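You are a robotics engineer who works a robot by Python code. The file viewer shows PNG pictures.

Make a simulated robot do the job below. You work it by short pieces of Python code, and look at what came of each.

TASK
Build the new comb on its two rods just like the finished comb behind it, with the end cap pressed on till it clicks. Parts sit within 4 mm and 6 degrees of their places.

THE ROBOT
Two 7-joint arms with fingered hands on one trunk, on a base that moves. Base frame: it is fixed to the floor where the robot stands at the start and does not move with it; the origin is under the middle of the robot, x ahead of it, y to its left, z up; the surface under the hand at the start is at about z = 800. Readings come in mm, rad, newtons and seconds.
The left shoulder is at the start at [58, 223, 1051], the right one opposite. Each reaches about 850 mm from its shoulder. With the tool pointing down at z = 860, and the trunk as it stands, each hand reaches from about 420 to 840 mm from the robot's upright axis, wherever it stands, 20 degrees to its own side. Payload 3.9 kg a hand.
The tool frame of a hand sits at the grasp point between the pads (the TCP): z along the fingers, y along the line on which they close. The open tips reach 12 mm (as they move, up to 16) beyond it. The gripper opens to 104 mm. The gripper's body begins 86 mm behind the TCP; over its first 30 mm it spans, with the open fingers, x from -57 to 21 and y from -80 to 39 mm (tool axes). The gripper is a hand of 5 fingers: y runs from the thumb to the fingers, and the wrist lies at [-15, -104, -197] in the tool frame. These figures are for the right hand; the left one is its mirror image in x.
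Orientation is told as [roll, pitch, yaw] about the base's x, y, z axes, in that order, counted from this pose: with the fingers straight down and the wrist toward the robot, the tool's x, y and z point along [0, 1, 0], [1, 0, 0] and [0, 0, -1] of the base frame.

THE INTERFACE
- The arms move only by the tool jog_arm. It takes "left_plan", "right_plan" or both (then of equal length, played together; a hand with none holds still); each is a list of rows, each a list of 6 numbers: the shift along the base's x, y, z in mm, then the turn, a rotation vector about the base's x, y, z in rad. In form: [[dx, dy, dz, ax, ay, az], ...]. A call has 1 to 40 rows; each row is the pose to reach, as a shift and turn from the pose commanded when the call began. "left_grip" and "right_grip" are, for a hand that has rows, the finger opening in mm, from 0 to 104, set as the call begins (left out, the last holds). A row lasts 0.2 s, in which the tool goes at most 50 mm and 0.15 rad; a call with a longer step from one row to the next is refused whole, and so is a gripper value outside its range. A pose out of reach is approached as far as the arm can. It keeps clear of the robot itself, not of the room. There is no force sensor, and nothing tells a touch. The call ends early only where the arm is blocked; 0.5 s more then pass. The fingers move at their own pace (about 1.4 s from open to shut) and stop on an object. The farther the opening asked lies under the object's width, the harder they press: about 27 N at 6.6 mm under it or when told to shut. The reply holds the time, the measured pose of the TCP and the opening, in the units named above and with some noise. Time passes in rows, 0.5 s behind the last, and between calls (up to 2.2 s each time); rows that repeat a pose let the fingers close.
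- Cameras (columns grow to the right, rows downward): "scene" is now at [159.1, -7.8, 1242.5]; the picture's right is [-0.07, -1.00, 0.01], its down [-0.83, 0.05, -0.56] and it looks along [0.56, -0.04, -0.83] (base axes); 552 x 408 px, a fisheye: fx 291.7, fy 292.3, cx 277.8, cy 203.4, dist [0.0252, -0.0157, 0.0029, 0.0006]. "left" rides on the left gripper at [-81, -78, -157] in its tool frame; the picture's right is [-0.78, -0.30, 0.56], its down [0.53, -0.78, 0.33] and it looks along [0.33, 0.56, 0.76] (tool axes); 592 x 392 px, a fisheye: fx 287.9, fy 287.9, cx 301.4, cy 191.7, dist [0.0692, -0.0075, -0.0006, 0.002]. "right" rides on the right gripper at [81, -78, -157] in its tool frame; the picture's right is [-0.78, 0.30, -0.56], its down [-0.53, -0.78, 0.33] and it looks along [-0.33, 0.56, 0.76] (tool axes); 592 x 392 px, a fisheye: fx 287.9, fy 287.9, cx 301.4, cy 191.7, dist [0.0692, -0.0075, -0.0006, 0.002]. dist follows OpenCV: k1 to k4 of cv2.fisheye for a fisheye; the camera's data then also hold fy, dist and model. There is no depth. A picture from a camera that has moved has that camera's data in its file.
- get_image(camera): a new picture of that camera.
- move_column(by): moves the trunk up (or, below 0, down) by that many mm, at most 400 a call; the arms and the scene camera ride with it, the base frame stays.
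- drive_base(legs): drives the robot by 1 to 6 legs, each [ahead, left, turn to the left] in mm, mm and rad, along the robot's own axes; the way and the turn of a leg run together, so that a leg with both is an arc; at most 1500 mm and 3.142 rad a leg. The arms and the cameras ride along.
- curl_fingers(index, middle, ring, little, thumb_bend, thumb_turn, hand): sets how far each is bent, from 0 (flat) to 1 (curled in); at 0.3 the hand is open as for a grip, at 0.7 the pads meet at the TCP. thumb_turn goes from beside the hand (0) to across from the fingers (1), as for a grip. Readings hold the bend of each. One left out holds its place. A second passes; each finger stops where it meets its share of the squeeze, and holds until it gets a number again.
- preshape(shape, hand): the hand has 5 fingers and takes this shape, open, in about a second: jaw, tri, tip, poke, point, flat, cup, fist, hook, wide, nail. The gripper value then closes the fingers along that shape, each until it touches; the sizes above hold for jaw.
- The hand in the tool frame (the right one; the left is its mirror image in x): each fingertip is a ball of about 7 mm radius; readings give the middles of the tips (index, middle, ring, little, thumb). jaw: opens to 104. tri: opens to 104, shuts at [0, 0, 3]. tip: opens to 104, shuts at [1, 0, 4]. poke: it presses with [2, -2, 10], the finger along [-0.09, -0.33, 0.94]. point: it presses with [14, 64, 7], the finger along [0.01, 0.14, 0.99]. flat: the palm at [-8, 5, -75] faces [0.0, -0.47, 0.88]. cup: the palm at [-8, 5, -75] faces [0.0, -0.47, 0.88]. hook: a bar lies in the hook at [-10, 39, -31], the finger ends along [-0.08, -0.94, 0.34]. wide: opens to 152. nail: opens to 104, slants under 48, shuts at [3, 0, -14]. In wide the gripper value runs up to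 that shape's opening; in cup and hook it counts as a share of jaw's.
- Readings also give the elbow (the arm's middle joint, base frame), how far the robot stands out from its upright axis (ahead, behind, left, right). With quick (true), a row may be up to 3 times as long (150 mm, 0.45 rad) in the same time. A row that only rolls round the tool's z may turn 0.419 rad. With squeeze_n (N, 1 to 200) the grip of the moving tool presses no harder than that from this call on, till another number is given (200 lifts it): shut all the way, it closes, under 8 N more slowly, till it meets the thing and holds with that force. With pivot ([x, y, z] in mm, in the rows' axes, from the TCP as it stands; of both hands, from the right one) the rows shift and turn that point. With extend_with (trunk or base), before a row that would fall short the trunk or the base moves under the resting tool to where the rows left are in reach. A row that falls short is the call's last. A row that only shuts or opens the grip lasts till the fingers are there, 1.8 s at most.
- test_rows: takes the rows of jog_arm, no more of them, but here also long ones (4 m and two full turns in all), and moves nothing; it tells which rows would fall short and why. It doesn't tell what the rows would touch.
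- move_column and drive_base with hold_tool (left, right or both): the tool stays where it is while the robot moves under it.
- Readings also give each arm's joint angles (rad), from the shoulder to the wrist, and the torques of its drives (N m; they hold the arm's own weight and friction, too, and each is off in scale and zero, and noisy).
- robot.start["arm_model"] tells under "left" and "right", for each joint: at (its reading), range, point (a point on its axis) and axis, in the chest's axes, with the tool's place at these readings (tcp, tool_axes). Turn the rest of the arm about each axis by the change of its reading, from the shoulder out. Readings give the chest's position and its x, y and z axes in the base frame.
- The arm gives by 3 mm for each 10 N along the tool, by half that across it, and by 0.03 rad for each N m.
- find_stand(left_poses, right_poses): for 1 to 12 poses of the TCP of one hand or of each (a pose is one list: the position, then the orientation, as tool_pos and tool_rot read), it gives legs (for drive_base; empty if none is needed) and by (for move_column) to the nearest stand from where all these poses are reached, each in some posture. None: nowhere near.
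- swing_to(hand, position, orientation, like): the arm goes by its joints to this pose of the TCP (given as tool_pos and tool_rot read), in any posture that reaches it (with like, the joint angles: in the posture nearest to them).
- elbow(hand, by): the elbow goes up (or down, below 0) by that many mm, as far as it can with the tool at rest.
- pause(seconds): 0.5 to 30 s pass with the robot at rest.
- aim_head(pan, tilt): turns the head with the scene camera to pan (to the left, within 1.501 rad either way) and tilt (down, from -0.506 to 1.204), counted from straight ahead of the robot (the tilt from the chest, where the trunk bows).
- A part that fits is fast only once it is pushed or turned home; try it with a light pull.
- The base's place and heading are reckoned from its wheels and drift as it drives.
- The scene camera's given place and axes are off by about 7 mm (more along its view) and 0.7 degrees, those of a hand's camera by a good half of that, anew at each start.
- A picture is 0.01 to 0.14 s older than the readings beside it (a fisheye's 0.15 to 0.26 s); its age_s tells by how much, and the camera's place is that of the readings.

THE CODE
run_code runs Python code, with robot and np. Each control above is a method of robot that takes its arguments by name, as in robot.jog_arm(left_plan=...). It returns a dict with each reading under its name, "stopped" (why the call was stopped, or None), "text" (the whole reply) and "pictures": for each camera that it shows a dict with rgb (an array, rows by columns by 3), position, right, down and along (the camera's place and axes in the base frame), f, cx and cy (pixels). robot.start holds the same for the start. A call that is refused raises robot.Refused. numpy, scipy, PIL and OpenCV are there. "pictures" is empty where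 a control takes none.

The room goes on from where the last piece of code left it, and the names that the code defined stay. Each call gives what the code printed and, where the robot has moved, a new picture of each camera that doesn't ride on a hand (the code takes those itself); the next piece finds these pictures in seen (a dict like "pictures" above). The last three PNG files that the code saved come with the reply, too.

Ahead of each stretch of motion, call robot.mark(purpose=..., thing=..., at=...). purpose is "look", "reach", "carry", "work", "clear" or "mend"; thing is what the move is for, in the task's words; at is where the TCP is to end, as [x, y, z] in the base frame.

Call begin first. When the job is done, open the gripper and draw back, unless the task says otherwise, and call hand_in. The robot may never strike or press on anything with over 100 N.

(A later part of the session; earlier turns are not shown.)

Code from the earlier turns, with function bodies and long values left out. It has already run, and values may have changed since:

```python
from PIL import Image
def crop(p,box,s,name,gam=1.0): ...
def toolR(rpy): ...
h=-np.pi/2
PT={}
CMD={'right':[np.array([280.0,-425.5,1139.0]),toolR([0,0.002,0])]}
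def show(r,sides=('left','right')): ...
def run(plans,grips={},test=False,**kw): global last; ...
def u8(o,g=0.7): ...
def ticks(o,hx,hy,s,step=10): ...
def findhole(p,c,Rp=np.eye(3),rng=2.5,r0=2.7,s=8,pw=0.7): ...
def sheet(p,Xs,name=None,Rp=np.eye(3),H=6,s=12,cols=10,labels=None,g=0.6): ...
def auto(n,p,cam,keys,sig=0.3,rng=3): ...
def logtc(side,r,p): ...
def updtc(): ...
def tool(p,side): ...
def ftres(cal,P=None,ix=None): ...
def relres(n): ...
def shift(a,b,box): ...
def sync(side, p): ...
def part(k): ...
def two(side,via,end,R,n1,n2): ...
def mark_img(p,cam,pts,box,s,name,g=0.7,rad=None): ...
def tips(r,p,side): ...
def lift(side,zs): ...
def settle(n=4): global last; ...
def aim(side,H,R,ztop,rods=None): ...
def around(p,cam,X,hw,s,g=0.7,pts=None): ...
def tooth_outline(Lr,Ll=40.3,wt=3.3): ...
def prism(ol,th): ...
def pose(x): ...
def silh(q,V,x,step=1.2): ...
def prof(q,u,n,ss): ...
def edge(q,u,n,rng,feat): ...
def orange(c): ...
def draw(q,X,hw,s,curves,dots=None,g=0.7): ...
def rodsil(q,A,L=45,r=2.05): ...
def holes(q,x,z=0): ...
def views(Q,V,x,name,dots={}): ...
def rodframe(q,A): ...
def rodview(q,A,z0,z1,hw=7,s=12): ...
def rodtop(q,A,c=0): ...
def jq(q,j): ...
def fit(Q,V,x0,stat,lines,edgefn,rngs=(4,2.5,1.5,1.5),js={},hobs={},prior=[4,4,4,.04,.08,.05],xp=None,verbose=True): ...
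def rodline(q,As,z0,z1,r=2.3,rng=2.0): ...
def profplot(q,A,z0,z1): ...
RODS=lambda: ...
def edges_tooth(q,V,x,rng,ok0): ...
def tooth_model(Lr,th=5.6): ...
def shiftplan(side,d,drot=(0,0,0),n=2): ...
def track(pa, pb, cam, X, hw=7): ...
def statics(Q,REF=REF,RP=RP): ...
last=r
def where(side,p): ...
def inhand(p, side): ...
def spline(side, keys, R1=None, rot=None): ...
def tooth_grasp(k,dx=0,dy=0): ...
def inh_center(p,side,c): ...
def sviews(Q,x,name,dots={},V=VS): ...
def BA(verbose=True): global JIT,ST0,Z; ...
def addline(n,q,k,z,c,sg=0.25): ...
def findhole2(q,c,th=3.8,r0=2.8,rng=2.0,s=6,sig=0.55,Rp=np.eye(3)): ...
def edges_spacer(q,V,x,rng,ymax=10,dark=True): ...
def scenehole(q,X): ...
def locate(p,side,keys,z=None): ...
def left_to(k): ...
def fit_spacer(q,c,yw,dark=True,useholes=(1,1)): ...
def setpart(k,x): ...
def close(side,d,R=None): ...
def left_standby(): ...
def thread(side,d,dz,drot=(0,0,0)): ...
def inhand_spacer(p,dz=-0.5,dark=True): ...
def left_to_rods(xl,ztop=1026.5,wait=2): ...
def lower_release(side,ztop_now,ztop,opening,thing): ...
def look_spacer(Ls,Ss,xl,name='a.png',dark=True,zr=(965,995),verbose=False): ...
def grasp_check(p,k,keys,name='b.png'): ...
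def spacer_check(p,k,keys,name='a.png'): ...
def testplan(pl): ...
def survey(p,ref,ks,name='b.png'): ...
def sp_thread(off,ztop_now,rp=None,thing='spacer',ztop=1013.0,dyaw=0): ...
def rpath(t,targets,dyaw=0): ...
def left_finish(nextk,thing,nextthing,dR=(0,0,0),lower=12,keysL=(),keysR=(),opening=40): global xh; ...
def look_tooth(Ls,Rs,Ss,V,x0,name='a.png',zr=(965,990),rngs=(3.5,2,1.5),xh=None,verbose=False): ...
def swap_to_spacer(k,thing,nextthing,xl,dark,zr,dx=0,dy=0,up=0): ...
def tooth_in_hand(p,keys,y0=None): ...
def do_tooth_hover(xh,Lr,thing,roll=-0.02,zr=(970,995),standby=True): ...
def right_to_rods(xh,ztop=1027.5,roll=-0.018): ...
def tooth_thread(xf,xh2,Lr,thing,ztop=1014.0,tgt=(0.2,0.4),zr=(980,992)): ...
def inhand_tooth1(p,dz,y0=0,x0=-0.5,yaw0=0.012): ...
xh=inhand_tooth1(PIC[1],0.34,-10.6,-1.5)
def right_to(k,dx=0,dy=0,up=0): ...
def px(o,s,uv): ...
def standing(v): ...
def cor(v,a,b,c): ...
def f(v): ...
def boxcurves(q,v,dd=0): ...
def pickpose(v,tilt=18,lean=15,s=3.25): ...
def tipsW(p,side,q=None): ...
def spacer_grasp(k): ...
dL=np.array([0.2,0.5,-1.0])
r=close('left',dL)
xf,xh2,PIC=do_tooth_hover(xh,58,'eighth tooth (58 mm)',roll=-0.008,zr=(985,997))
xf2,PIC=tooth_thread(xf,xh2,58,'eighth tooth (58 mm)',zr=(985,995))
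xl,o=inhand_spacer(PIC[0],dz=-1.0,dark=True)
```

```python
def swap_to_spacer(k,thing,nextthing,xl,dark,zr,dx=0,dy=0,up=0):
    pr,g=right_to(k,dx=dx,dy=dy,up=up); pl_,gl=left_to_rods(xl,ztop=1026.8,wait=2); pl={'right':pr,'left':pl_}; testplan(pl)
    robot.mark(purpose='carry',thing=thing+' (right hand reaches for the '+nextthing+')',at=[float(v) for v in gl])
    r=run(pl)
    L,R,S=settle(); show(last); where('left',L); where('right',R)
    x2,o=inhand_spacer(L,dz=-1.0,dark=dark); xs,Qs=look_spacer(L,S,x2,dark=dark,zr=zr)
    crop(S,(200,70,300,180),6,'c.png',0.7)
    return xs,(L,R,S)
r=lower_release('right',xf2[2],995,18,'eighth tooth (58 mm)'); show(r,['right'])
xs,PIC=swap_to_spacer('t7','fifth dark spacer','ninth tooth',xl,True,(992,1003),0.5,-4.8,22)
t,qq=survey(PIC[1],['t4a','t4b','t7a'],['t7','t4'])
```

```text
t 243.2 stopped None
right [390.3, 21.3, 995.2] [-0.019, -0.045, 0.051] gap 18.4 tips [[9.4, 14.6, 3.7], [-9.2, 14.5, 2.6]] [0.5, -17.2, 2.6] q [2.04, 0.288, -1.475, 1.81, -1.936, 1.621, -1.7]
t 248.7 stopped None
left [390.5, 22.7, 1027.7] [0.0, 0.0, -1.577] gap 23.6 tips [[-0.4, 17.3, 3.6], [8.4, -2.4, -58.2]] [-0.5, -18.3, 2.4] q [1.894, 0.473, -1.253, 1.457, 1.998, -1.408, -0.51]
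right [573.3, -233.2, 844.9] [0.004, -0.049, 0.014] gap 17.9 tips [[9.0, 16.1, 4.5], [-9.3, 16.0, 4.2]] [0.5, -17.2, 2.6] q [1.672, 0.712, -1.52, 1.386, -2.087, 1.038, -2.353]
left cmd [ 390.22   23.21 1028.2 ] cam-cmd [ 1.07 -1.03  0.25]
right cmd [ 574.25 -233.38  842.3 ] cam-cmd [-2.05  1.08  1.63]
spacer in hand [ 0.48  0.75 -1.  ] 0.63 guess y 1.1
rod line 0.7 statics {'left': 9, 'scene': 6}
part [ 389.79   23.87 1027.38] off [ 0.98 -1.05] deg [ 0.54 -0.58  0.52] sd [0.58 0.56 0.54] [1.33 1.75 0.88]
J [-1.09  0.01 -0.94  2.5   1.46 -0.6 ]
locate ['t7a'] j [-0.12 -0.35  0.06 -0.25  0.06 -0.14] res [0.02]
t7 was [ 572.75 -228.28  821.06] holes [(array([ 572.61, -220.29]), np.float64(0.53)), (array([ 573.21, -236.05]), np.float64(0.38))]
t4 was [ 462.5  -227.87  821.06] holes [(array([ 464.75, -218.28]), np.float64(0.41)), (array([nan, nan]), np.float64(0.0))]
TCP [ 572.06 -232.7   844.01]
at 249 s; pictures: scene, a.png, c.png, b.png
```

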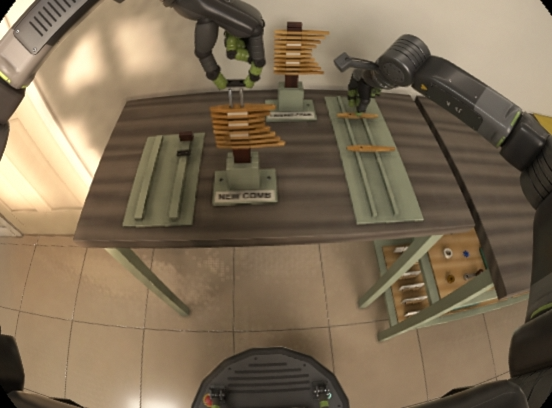

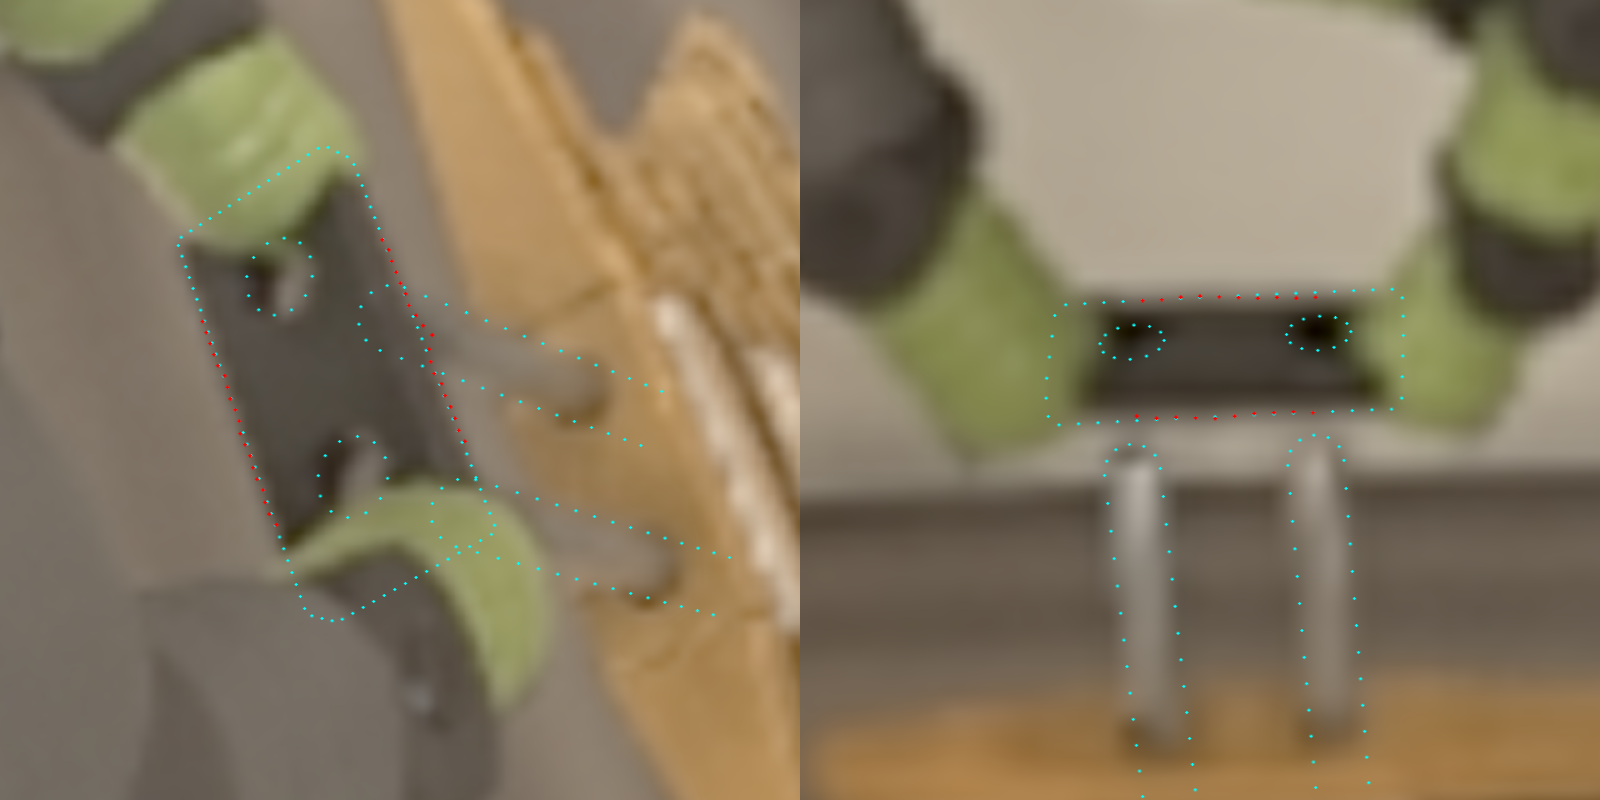

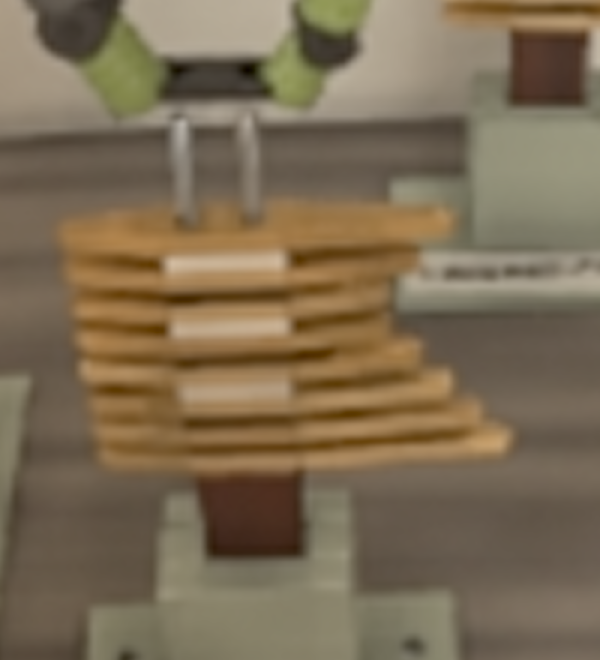

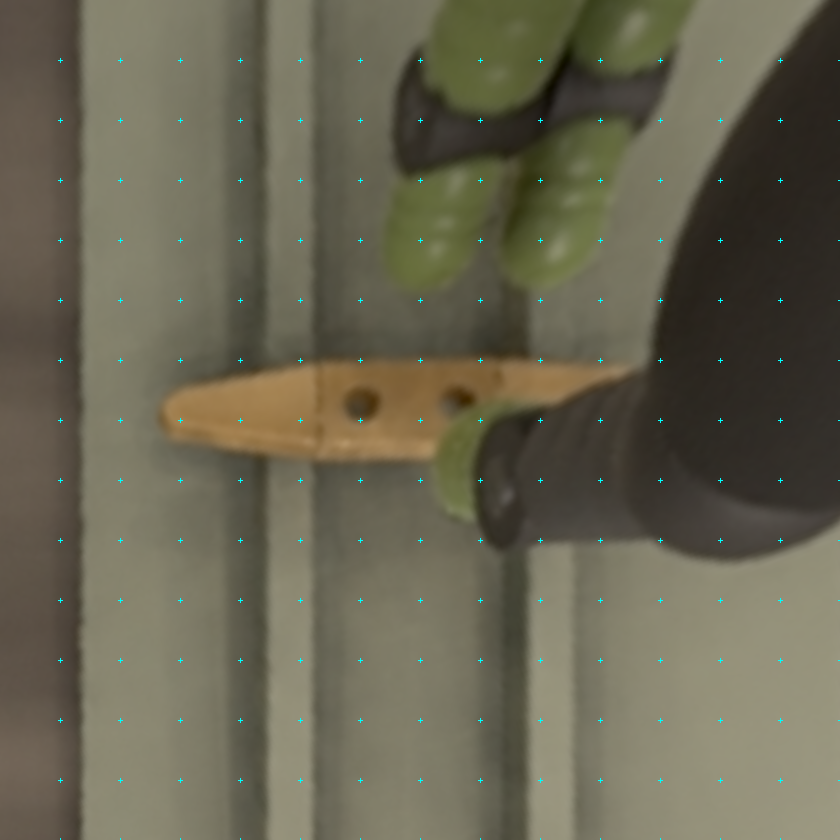

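```python
rp=rpath(t,[[572.9,-232.2,z] for z in(838,831,825.5,822.3,821.3)])
PIC=sp_thread([0.9,-0.9],xs[2],rp,'fifth dark spacer')
dR=grasp_check(PIC[1],'t7',['t7a','t7b','t4a','t4b']); print(dR)
```

```text
t 250.4 stopped None
left [389.6, 24.6, 1014.1] [0.0, 0.0, -1.577] gap 23.6 tips [[-1.0, 16.4, 3.8], [8.4, -2.4, -58.2]] [-0.7, -18.6, 1.6] q [1.864, 0.489, -1.257, 1.487, 1.981, -1.388, -0.51]
right [574.1, -231.4, 821.2] [0.004, -0.049, 0.014] gap 17.9 tips [[9.0, 16.1, 4.5], [-9.3, 16.0, 4.2]] [0.5, -17.2, 2.6] q [1.635, 0.703, -1.531, 1.374, -2.119, 1.0, -2.334]
locate ['t7a', 't7b'] j [-0.22 -0.32 -0.36 -0.04  0.24 -0.04] res [0.29 0.27]
TCP [ 572.91 -231.76  820.8 ] tooth [ 572.76 -228.28  821.06] was [ 572.75 -228.28  821.06] yaw [1.08 0.57]
[0.15 3.49 0.36]
at 250 s; pictures: scene, a.png, b.png
```

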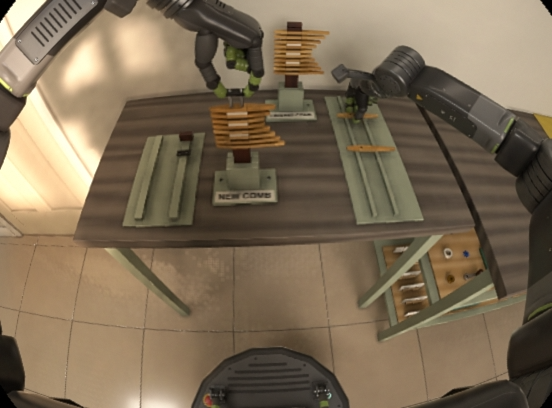

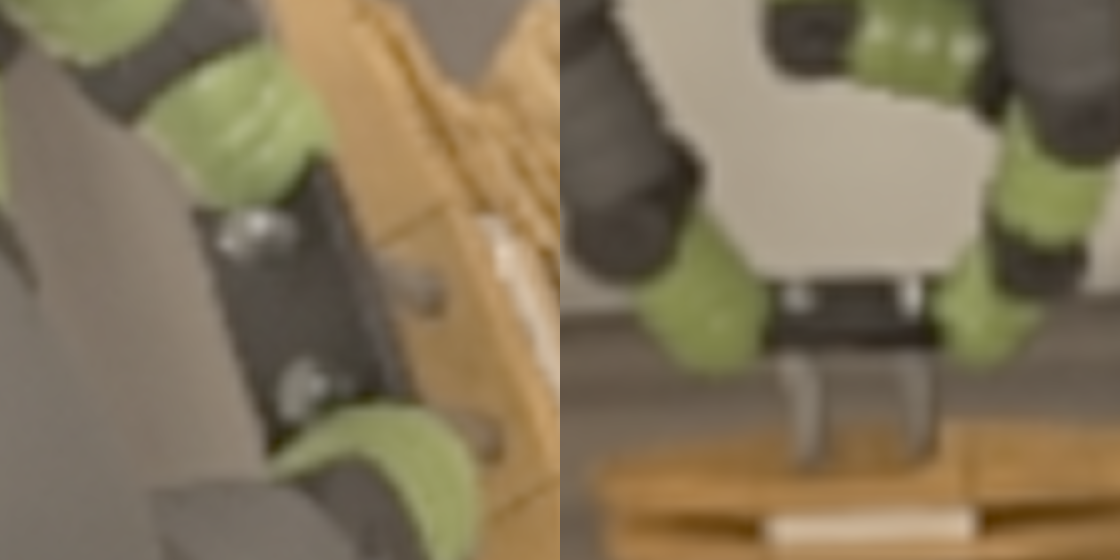

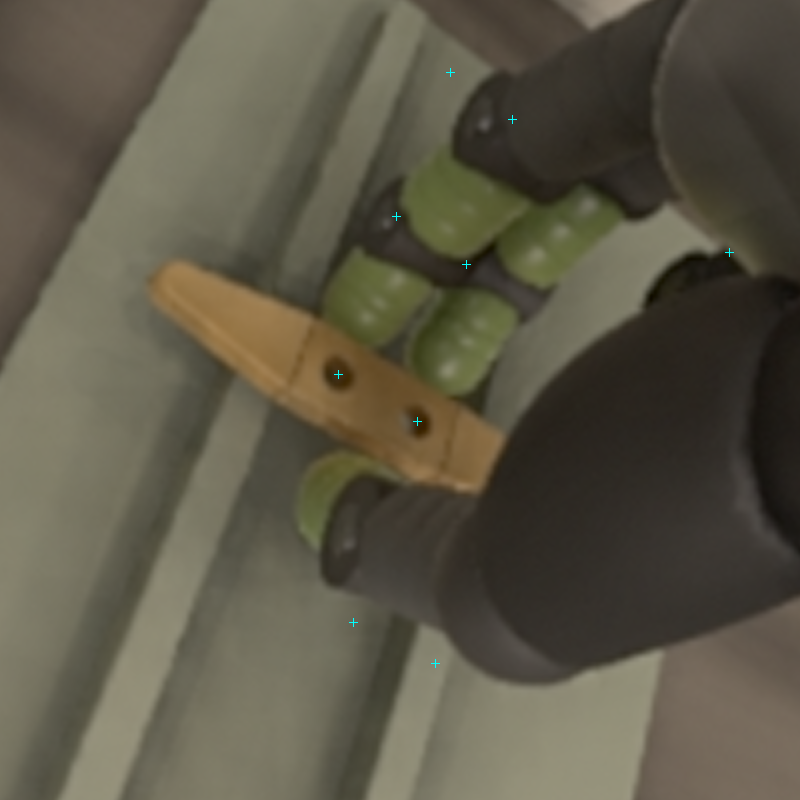

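```python
Y0=3.5
def spacer_grasp(k):
    c,yw=part(k); return np.array([c[0]+0.8,c[1]+0.3,821.2]),toolR([0,0,h+yw])
dL,yw,PIC=left_finish('B3','fifth dark spacer','sixth dark spacer',np.array([0.1,0,0.3]),lower=10,keysL=['B3a','B3b'],keysR=['t7a','t7b'])
PICB3=PIC; crop(PIC[0],(0,0,592,392),2,'b.png',0.7);
```

```text
t 252.9 stopped None
left [388.9, 24.4, 1004.0] [0.0, 0.0, -1.577] gap 37.8 tips [[-0.9, 26.7, 4.5], [9.5, -3.7, -48.4]] [-0.4, -28.5, 3.4] q [1.845, 0.497, -1.26, 1.506, 1.967, -1.372, -0.511]
right [574.1, -231.4, 821.3] [0.004, -0.049, 0.014] gap 9.8 tips [[8.7, 10.2, 3.4], [-8.6, 10.6, 2.8]] [0.6, -12.5, 2.6] q [1.635, 0.703, -1.531, 1.374, -2.119, 1.0, -2.334]
t 256.8 stopped None
left [464.8, 155.8, 820.9] [0.0, 0.0, -1.577] gap 37.9 tips [[-0.9, 26.7, 4.5], [9.4, -4.3, -46.6]] [-0.4, -28.5, 3.4] q [1.539, 0.66, -1.321, 1.267, 1.934, -1.297, -1.056]
right [572.7, -231.7, 822.2] [0.002, -0.049, 0.014] gap 9.8 tips [[8.7, 10.2, 3.4], [-8.6, 10.6, 2.8]] [0.6, -12.5, 2.6] q [1.667, 0.709, -1.564, 1.381, -2.103, 0.993, -2.323]
left cmd [464.87 154.66 821.2 ] cam-cmd [-0.97  0.09 -0.8 ]
locate ['B3a', 'B3b'] j [ 0.47 -0.2   0.7  -0.42 -0.47  0.1 ] res [0.2  0.25]
TCP [464.45 154.5  821.17] spacer [464.05 154.24 819.97] was [464.07 154.36 819.97] yaw [-0.37 -0.44]
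dL [-0.21 -0.26 -0.8 ]
locate ['t7a', 't7b'] j [ 0.94  0.44 -0.01  0.43 -0.41  0.12] res [0.38 0.38]
in hand [-1.56  2.86 -0.66] 2.51 holes [array([-1.9 , 10.71, -0.66]), array([-1.3 , -5.66, -0.66])] 68
at 257 s; pictures: scene, a.png, c.png, b.png
```

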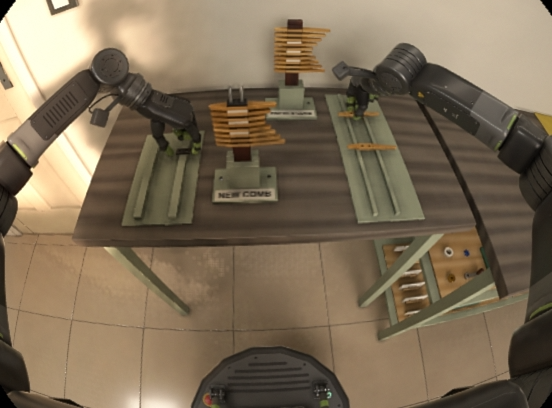

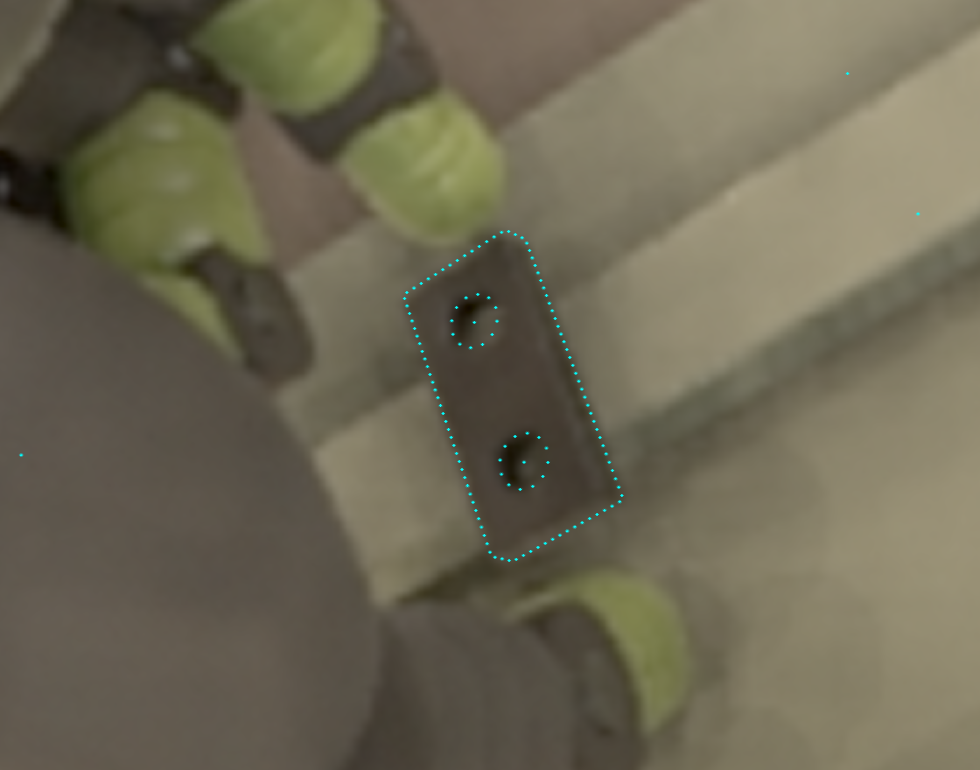

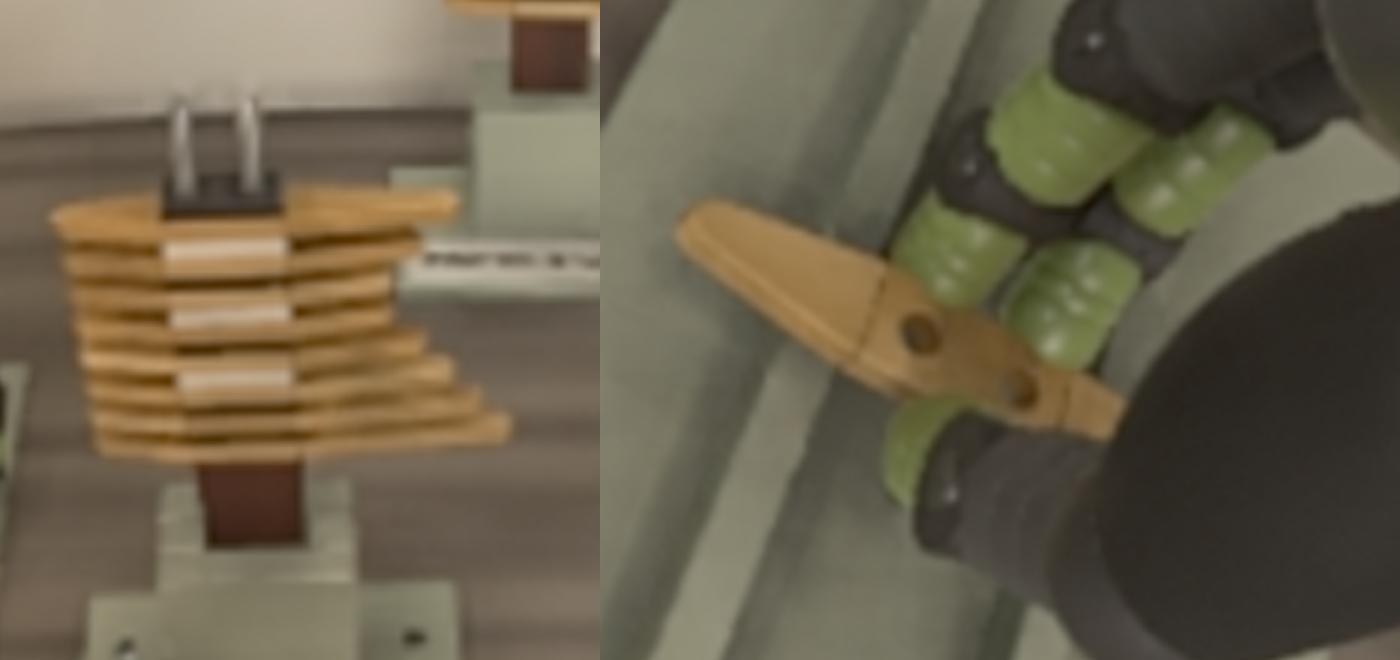

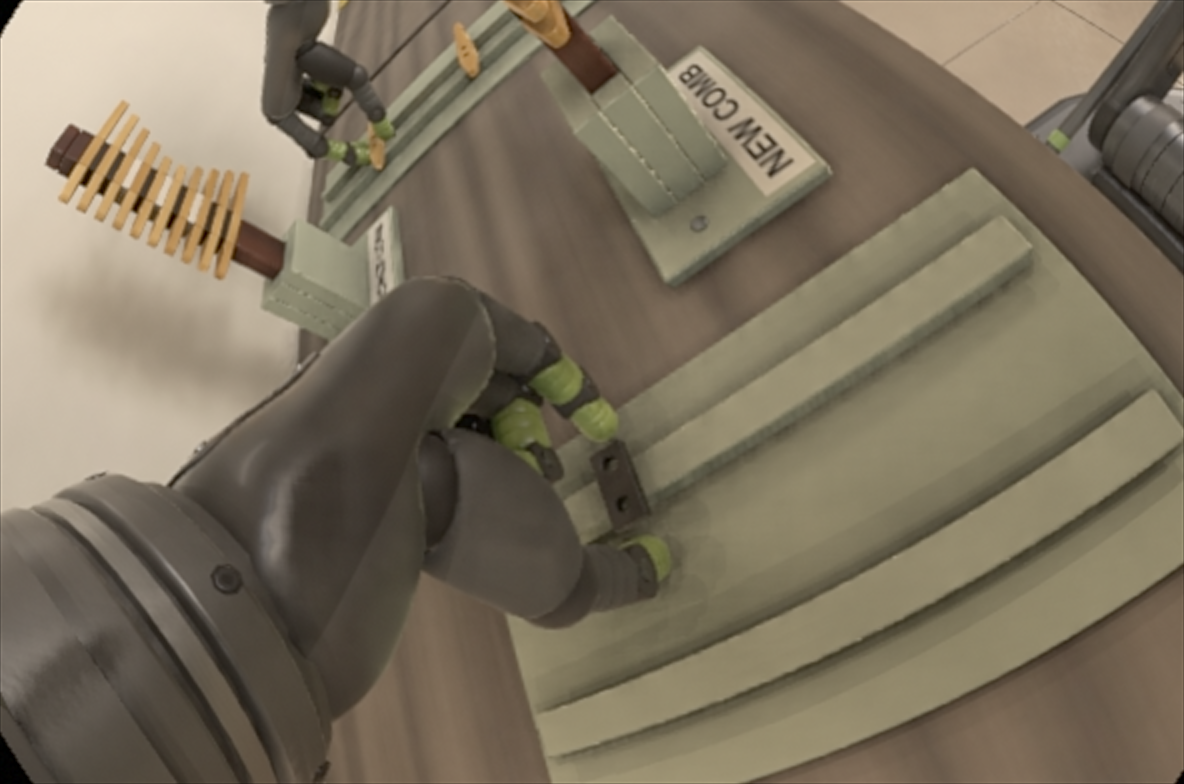

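```python
dL=np.array([-0.3,-0.6,0.0]); xh[2]=-0.4
robot.mark(purpose='reach',thing='sixth dark spacer',at=[float(v) for v in CMD['left'][0]+dL])
r=run({'left':[(CMD['left'][0]+dL,CMD['left'][1])]*3},{'left':0},squeeze_n=10); show(r,['left'])
xf,xh2,PIC=do_tooth_hover(xh,66,'ninth tooth (66 mm)',roll=-0.02,zr=(996,1004))
```

```text
t 258.5 stopped None
left [464.8, 155.8, 821.0] [0.0, 0.0, -1.577] gap 23.6 tips [[0.0, 20.4, 4.2], [9.0, -4.0, -54.5]] [0.1, -19.8, 2.6] q [1.539, 0.66, -1.321, 1.267, 1.934, -1.297, -1.056]
t 263.7 stopped None
left [362.5, 156.9, 896.8] [-0.003, 0.002, -1.567] gap 23.6 tips [[0.0, 20.4, 4.2], [9.5, -2.9, -58.2]] [0.1, -19.8, 2.6] q [1.614, 0.906, -1.26, 1.77, 1.958, -1.304, -0.73]
right [390.2, 23.4, 1028.9] [-0.018, -0.05, -0.047] gap 9.8 tips [[8.7, 10.2, 3.4], [-8.9, 9.8, 3.2]] [0.7, -12.4, 2.5] q [2.103, 0.241, -1.436, 1.737, -1.887, 1.717, -1.66]
right cmd [ 391.24   20.89 1026.9 ] cam-cmd [-1.97  1.45  1.72]
in hand [-1.41  3.58 -0.4 ] 1.51 holes [array([-1.43, 11.36, -0.4 ]), array([-1.32, -4.87, -0.4 ])] 69
rod lines -0.32 -0.4 statics {'right': 6, 'left': 6, 'scene': 4}
part [ 388.83   26.13 1027.66] off [0.02 1.21] deg [-1.59  2.87 -1.63] sd [0.26 0.31 0.26] [0.19 1.07 0.23]
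at 264 s; pictures: scene, a.png
```

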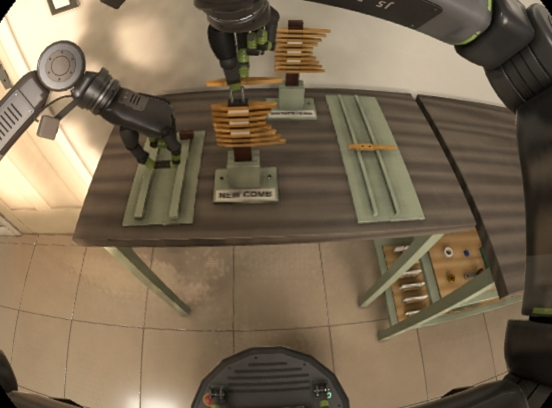

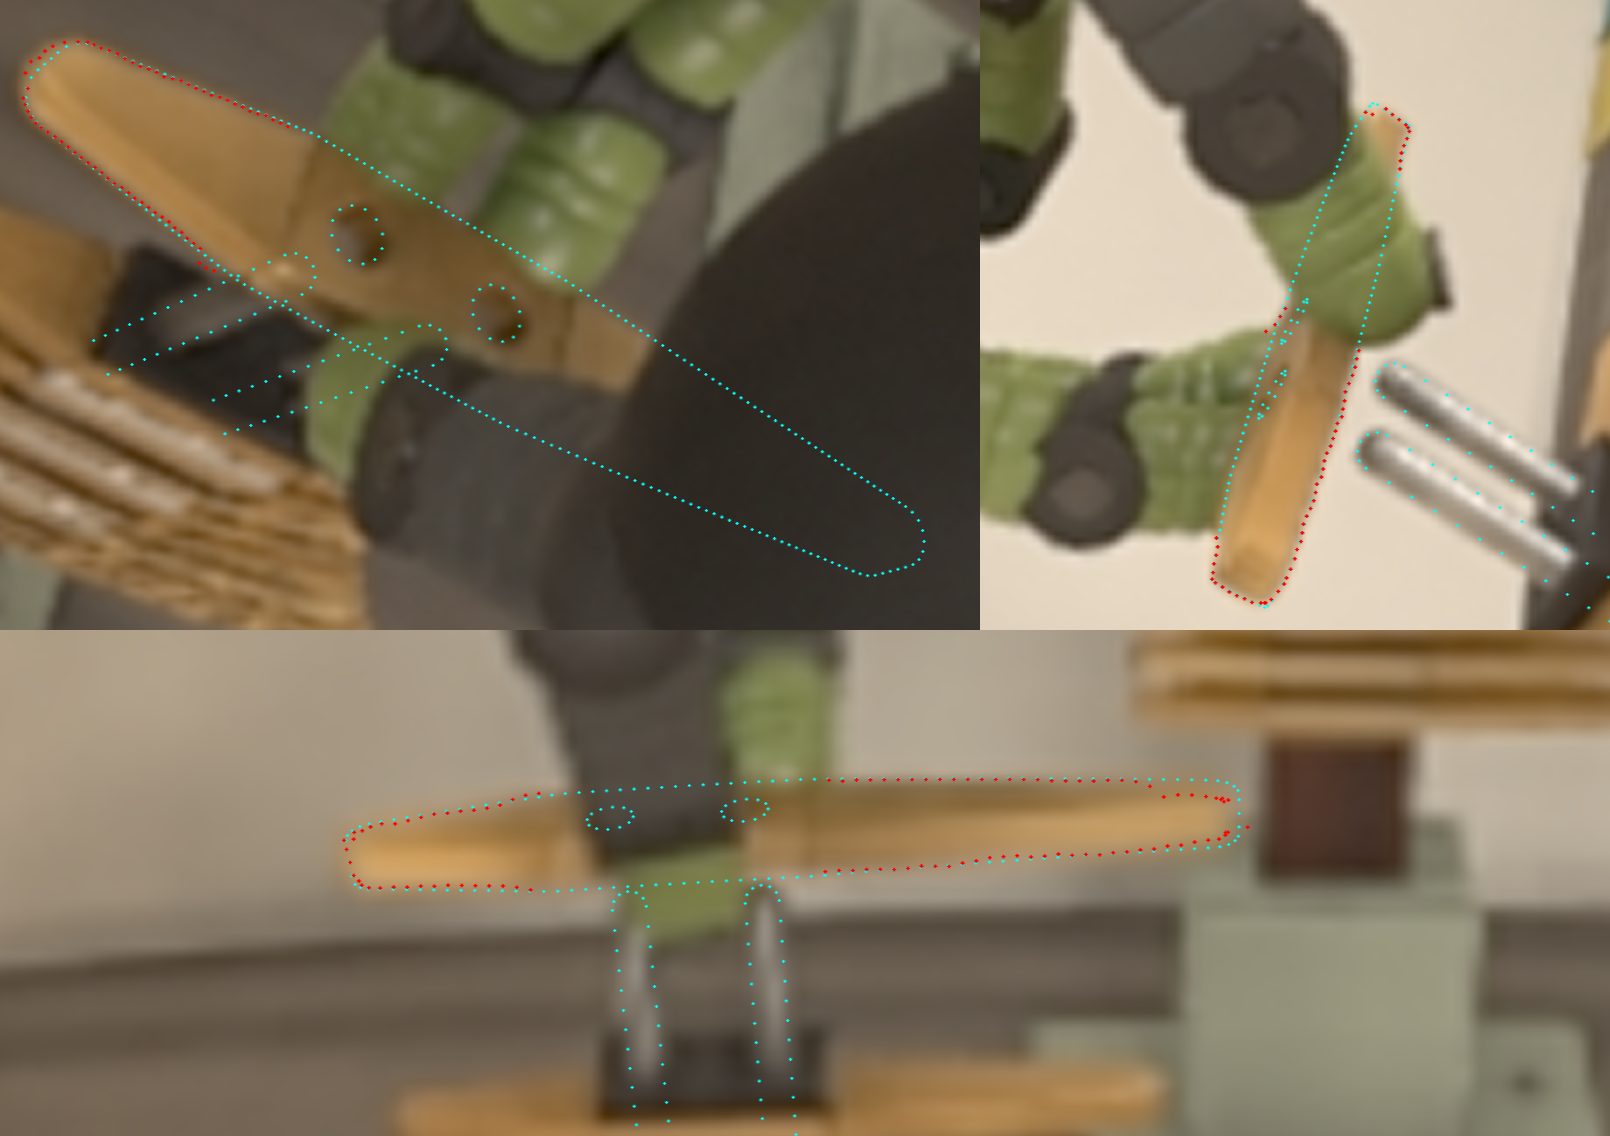

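```python
xf2,PIC=tooth_thread(xf,xh2,66,'ninth tooth (66 mm)',zr=(994,999))
xl,o=inhand_spacer(PIC[0],dz=-1.0,dark=True); Image.fromarray(o).save('b.png'); show(last,['left'])
```

```text
t 265.6 stopped None
right [389.6, 21.3, 1014.5] [-0.004, -0.05, -0.031] gap 9.0 tips [[8.7, 10.2, 3.4], [-9.2, 11.3, 4.3]] [0.7, -12.4, 2.5] q [2.075, 0.262, -1.445, 1.773, -1.908, 1.686, -1.648]
rod lines -0.97 -0.31 statics {'right': 6, 'left': 5, 'scene': 6}
part [ 388.56   25.72 1013.96] off [-0.25  0.8 ] deg [1.45 3.91 0.81] sd [0.37 0.32 0.32] [0.26 1.25 0.29]
spacer in hand [-0.02  0.51 -1.  ] -0.64 guess y 0.3
t 265.6 stopped None
left [361.3, 156.7, 897.5] [-0.003, 0.002, -1.567] gap 23.6 tips [[0.0, 20.4, 4.2], [9.5, -2.9, -58.2]] [0.1, -19.8, 2.6] q [1.613, 0.904, -1.262, 1.772, 1.957, -1.302, -0.728]
at 266 s; pictures: scene, a.png, b.png
```

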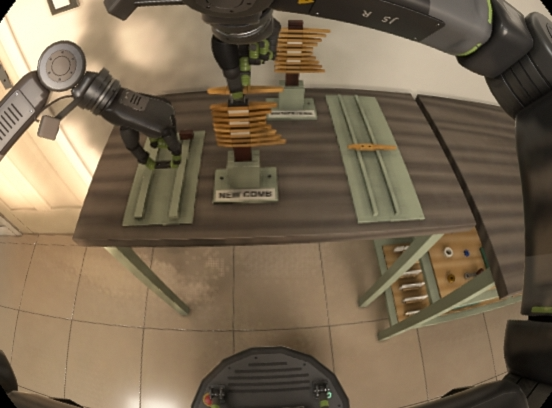

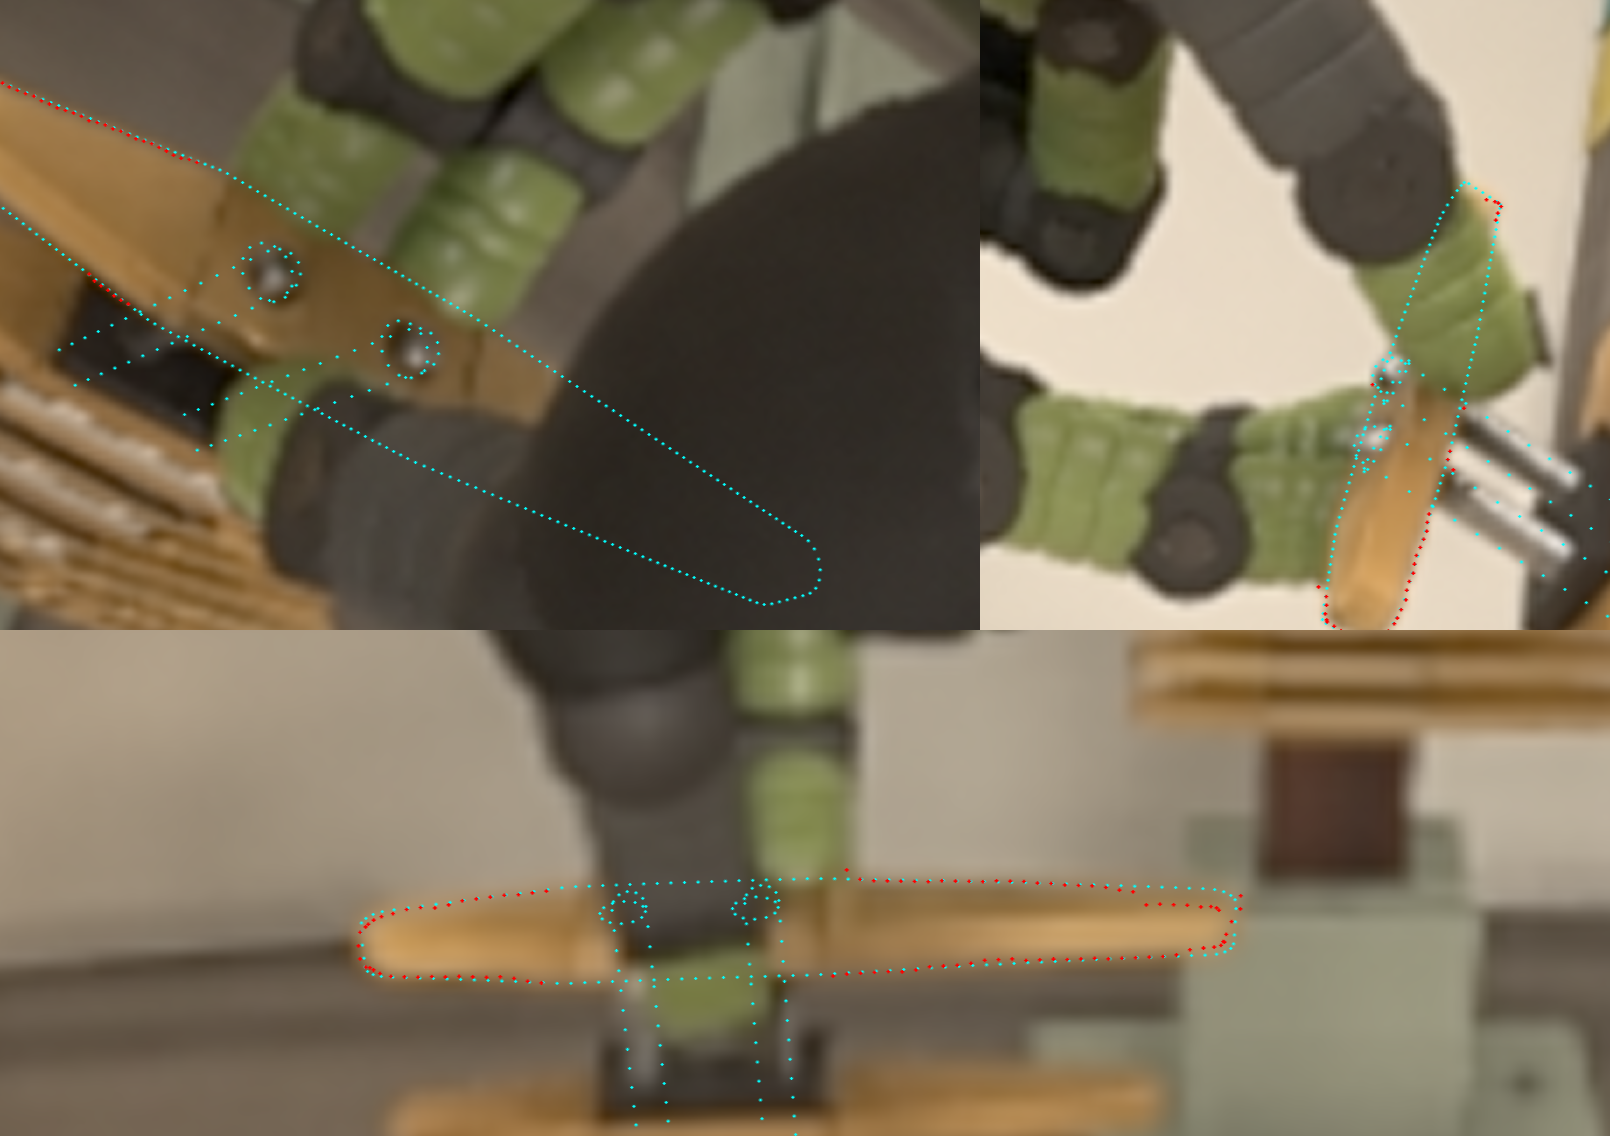

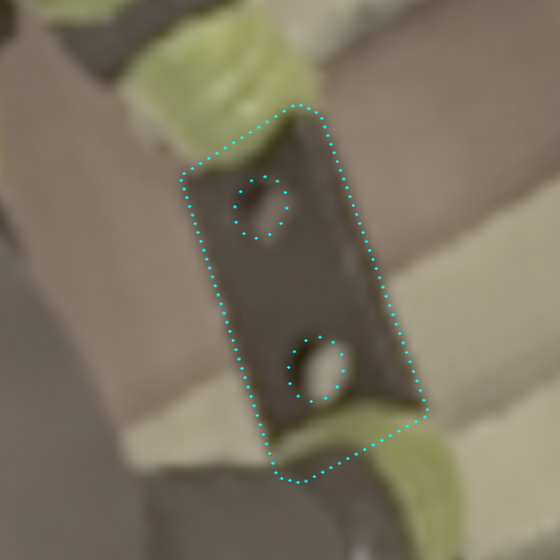

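```python
r=lower_release('right',xf2[2],1002,18,'ninth tooth (66 mm)'); show(r,['right'])
xs,PIC=swap_to_spacer('t4','sixth dark spacer','tenth tooth',xl,True,(1001,1007),0.7,-5.2,22)
t,qq=survey(PIC[1],['t4a','t4b'],['t4'])
```

```text
t 267.8 stopped None
right [390.1, 21.9, 1003.2] [-0.005, -0.051, -0.03] gap 17.3 tips [[8.3, 15.9, 4.3], [-9.1, 16.5, 4.3]] [0.0, -17.3, 2.7] q [2.058, 0.265, -1.459, 1.791, -1.927, 1.677, -1.63]
t 272.7 stopped None
left [389.5, 24.4, 1027.5] [0.004, 0.001, -1.559] gap 24.5 tips [[-0.2, 19.2, 3.9], [9.5, -2.9, -58.2]] [0.4, -21.1, 3.4] q [1.911, 0.485, -1.262, 1.471, 2.002, -1.398, -0.49]
right [464.1, -231.5, 843.4] [0.001, -0.049, -0.013] gap 18.0 tips [[8.3, 15.8, 3.4], [-9.1, 16.5, 4.3]] [0.0, -17.3, 2.7] q [1.71, 0.951, -1.573, 1.899, -2.199, 1.178, -2.054]
left cmd [ 390.13   24.81 1028.2 ] cam-cmd [-0.46  0.4  -1.59]
right cmd [ 464.2  -233.37  842.3 ] cam-cmd [-1.56  1.05  0.92]
spacer in hand [ 0.57  0.89 -1.  ] -0.63 guess y 1.55
rod line 0.92 statics {'left': 9, 'scene': 6}
part [ 388.62   26.48 1027.76] off [-0.19  1.56] deg [ 0.62 -1.02  0.19] sd [0.59 0.59 0.62] [1.37 1.76 0.91]
J [-0.62 -0.81  0.26  1.67 -0.65 -0.57]
locate ['t4a', 't4b'] j [ 0.4   0.3   0.47  0.02 -0.4   0.09] res [0.41 0.37]
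t4 was [ 462.5  -227.87  821.06] holes [(array([ 462.43, -220.12]), np.float64(0.62)), (array([ 462.52, -235.6 ]), np.float64(0.38))]
TCP [ 463.11 -232.    843.72]
at 273 s; pictures: scene, a.png, c.png, b.png
```

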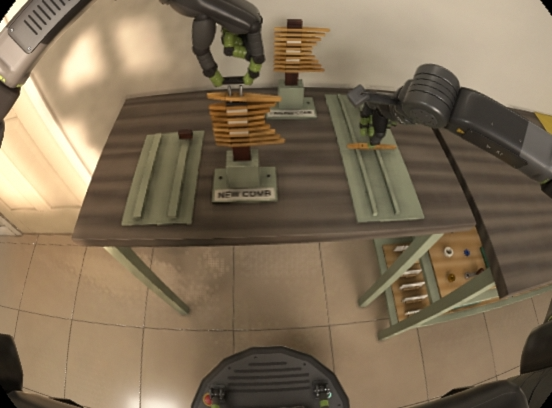

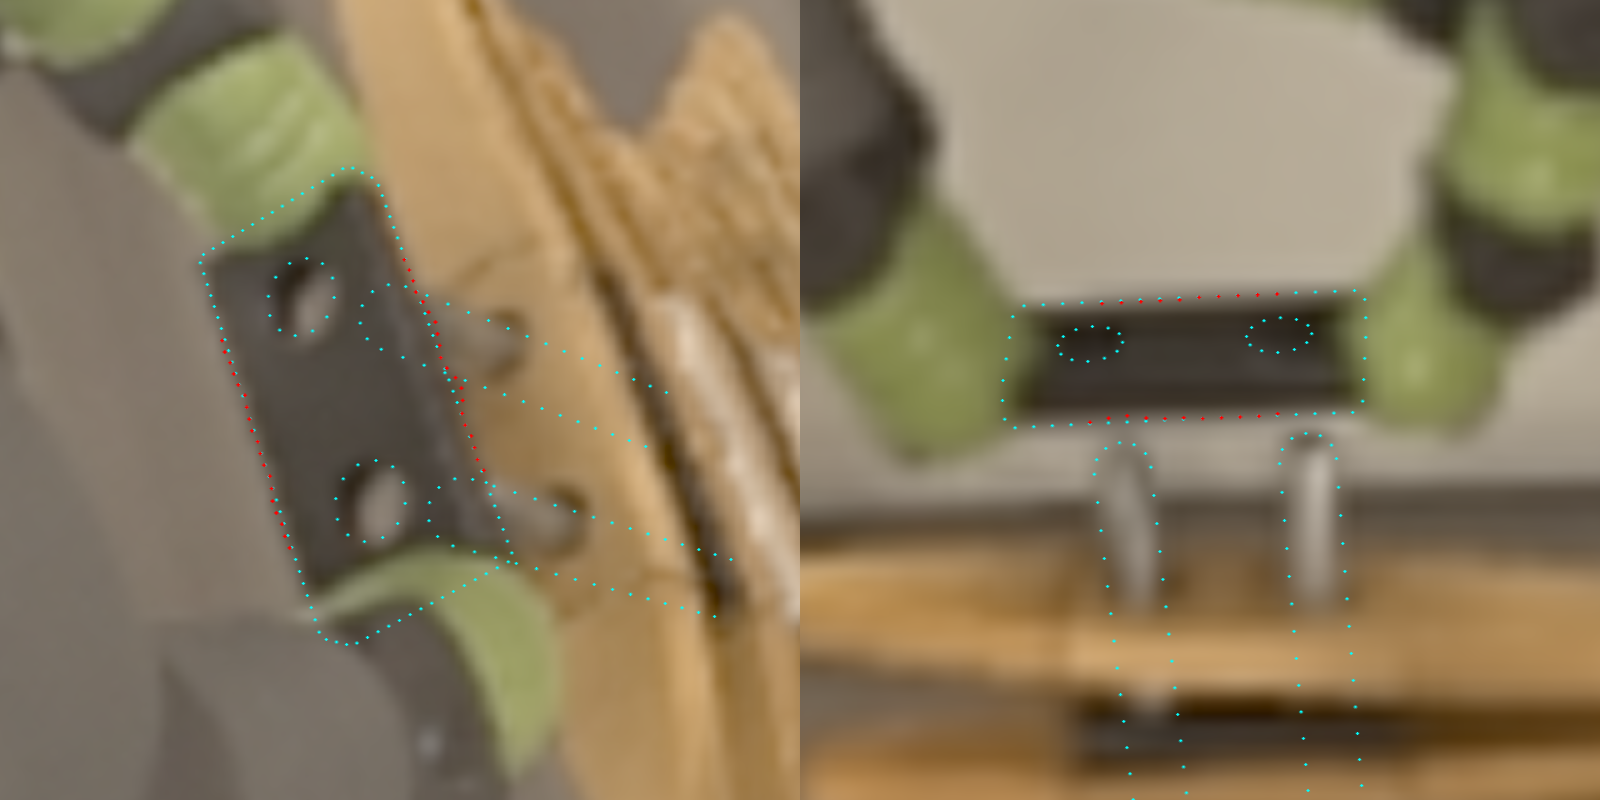

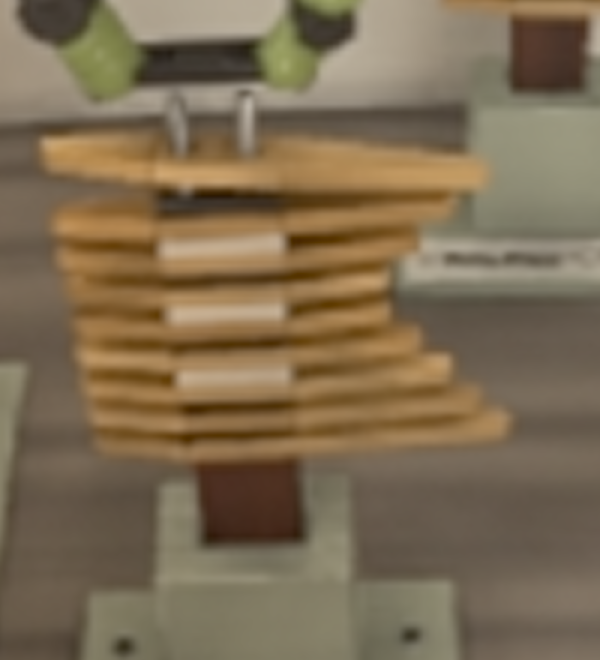

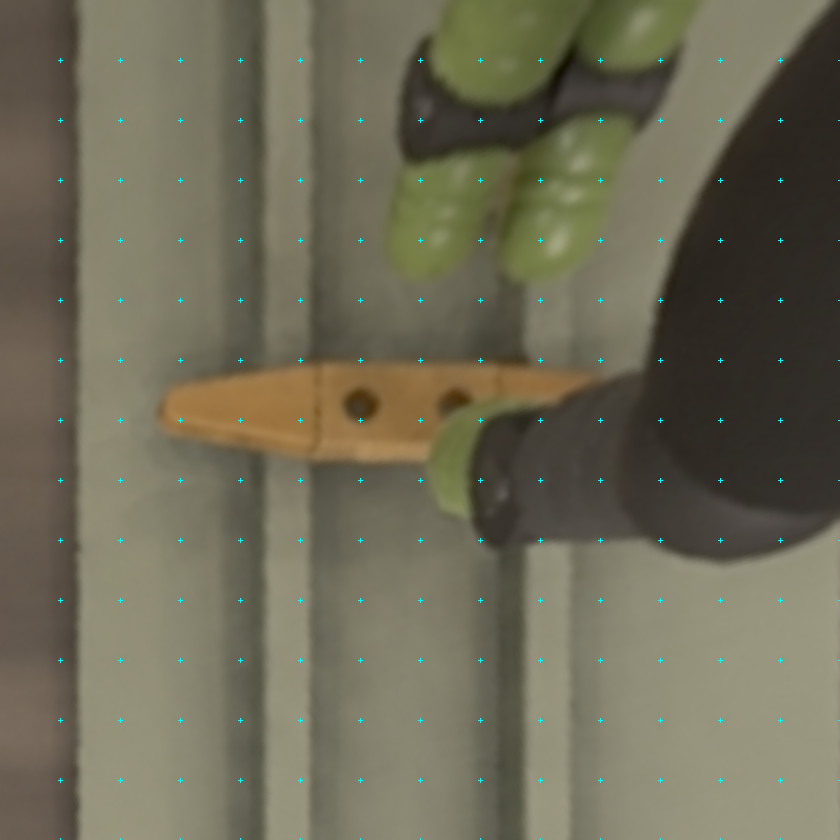

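```python
rp=rpath(t,[[462.7,-232.2,z] for z in(838,831,825.5,822.5,821.6)])
PIC=sp_thread([-0.1,1.5],xs[2]-0.3,rp,'sixth dark spacer',ztop=1011.5)
dR=grasp_check(PIC[1],'t4',['t4a','t4b']); print(dR); crop(PIC[2],(200,70,300,180),6,'c.png',0.7);
```

```text
t 274.5 stopped None
left [390.2, 23.7, 1012.3] [0.004, 0.001, -1.559] gap 23.0 tips [[0.0, 15.8, 2.7], [9.5, -2.9, -58.2]] [0.6, -17.8, 1.8] q [1.881, 0.496, -1.269, 1.497, 1.983, -1.374, -0.49]
right [462.3, -231.3, 821.3] [0.001, -0.049, -0.013] gap 18.0 tips [[8.3, 15.8, 3.4], [-9.1, 16.5, 4.3]] [0.0, -17.3, 2.7] q [1.667, 0.951, -1.588, 1.897, -2.248, 1.145, -2.028]
locate ['t4a', 't4b'] j [-0.37  0.15 -0.08  0.03  0.24 -0.01] res [0.15 0.14]
TCP [ 461.99 -231.98  822.06] tooth [ 462.51 -227.86  821.06] was [ 462.5  -227.87  821.06] yaw [-0.43 -0.85]
[ 0.82  4.12 -0.89]
at 275 s; pictures: scene, a.png, b.png, c.png
```

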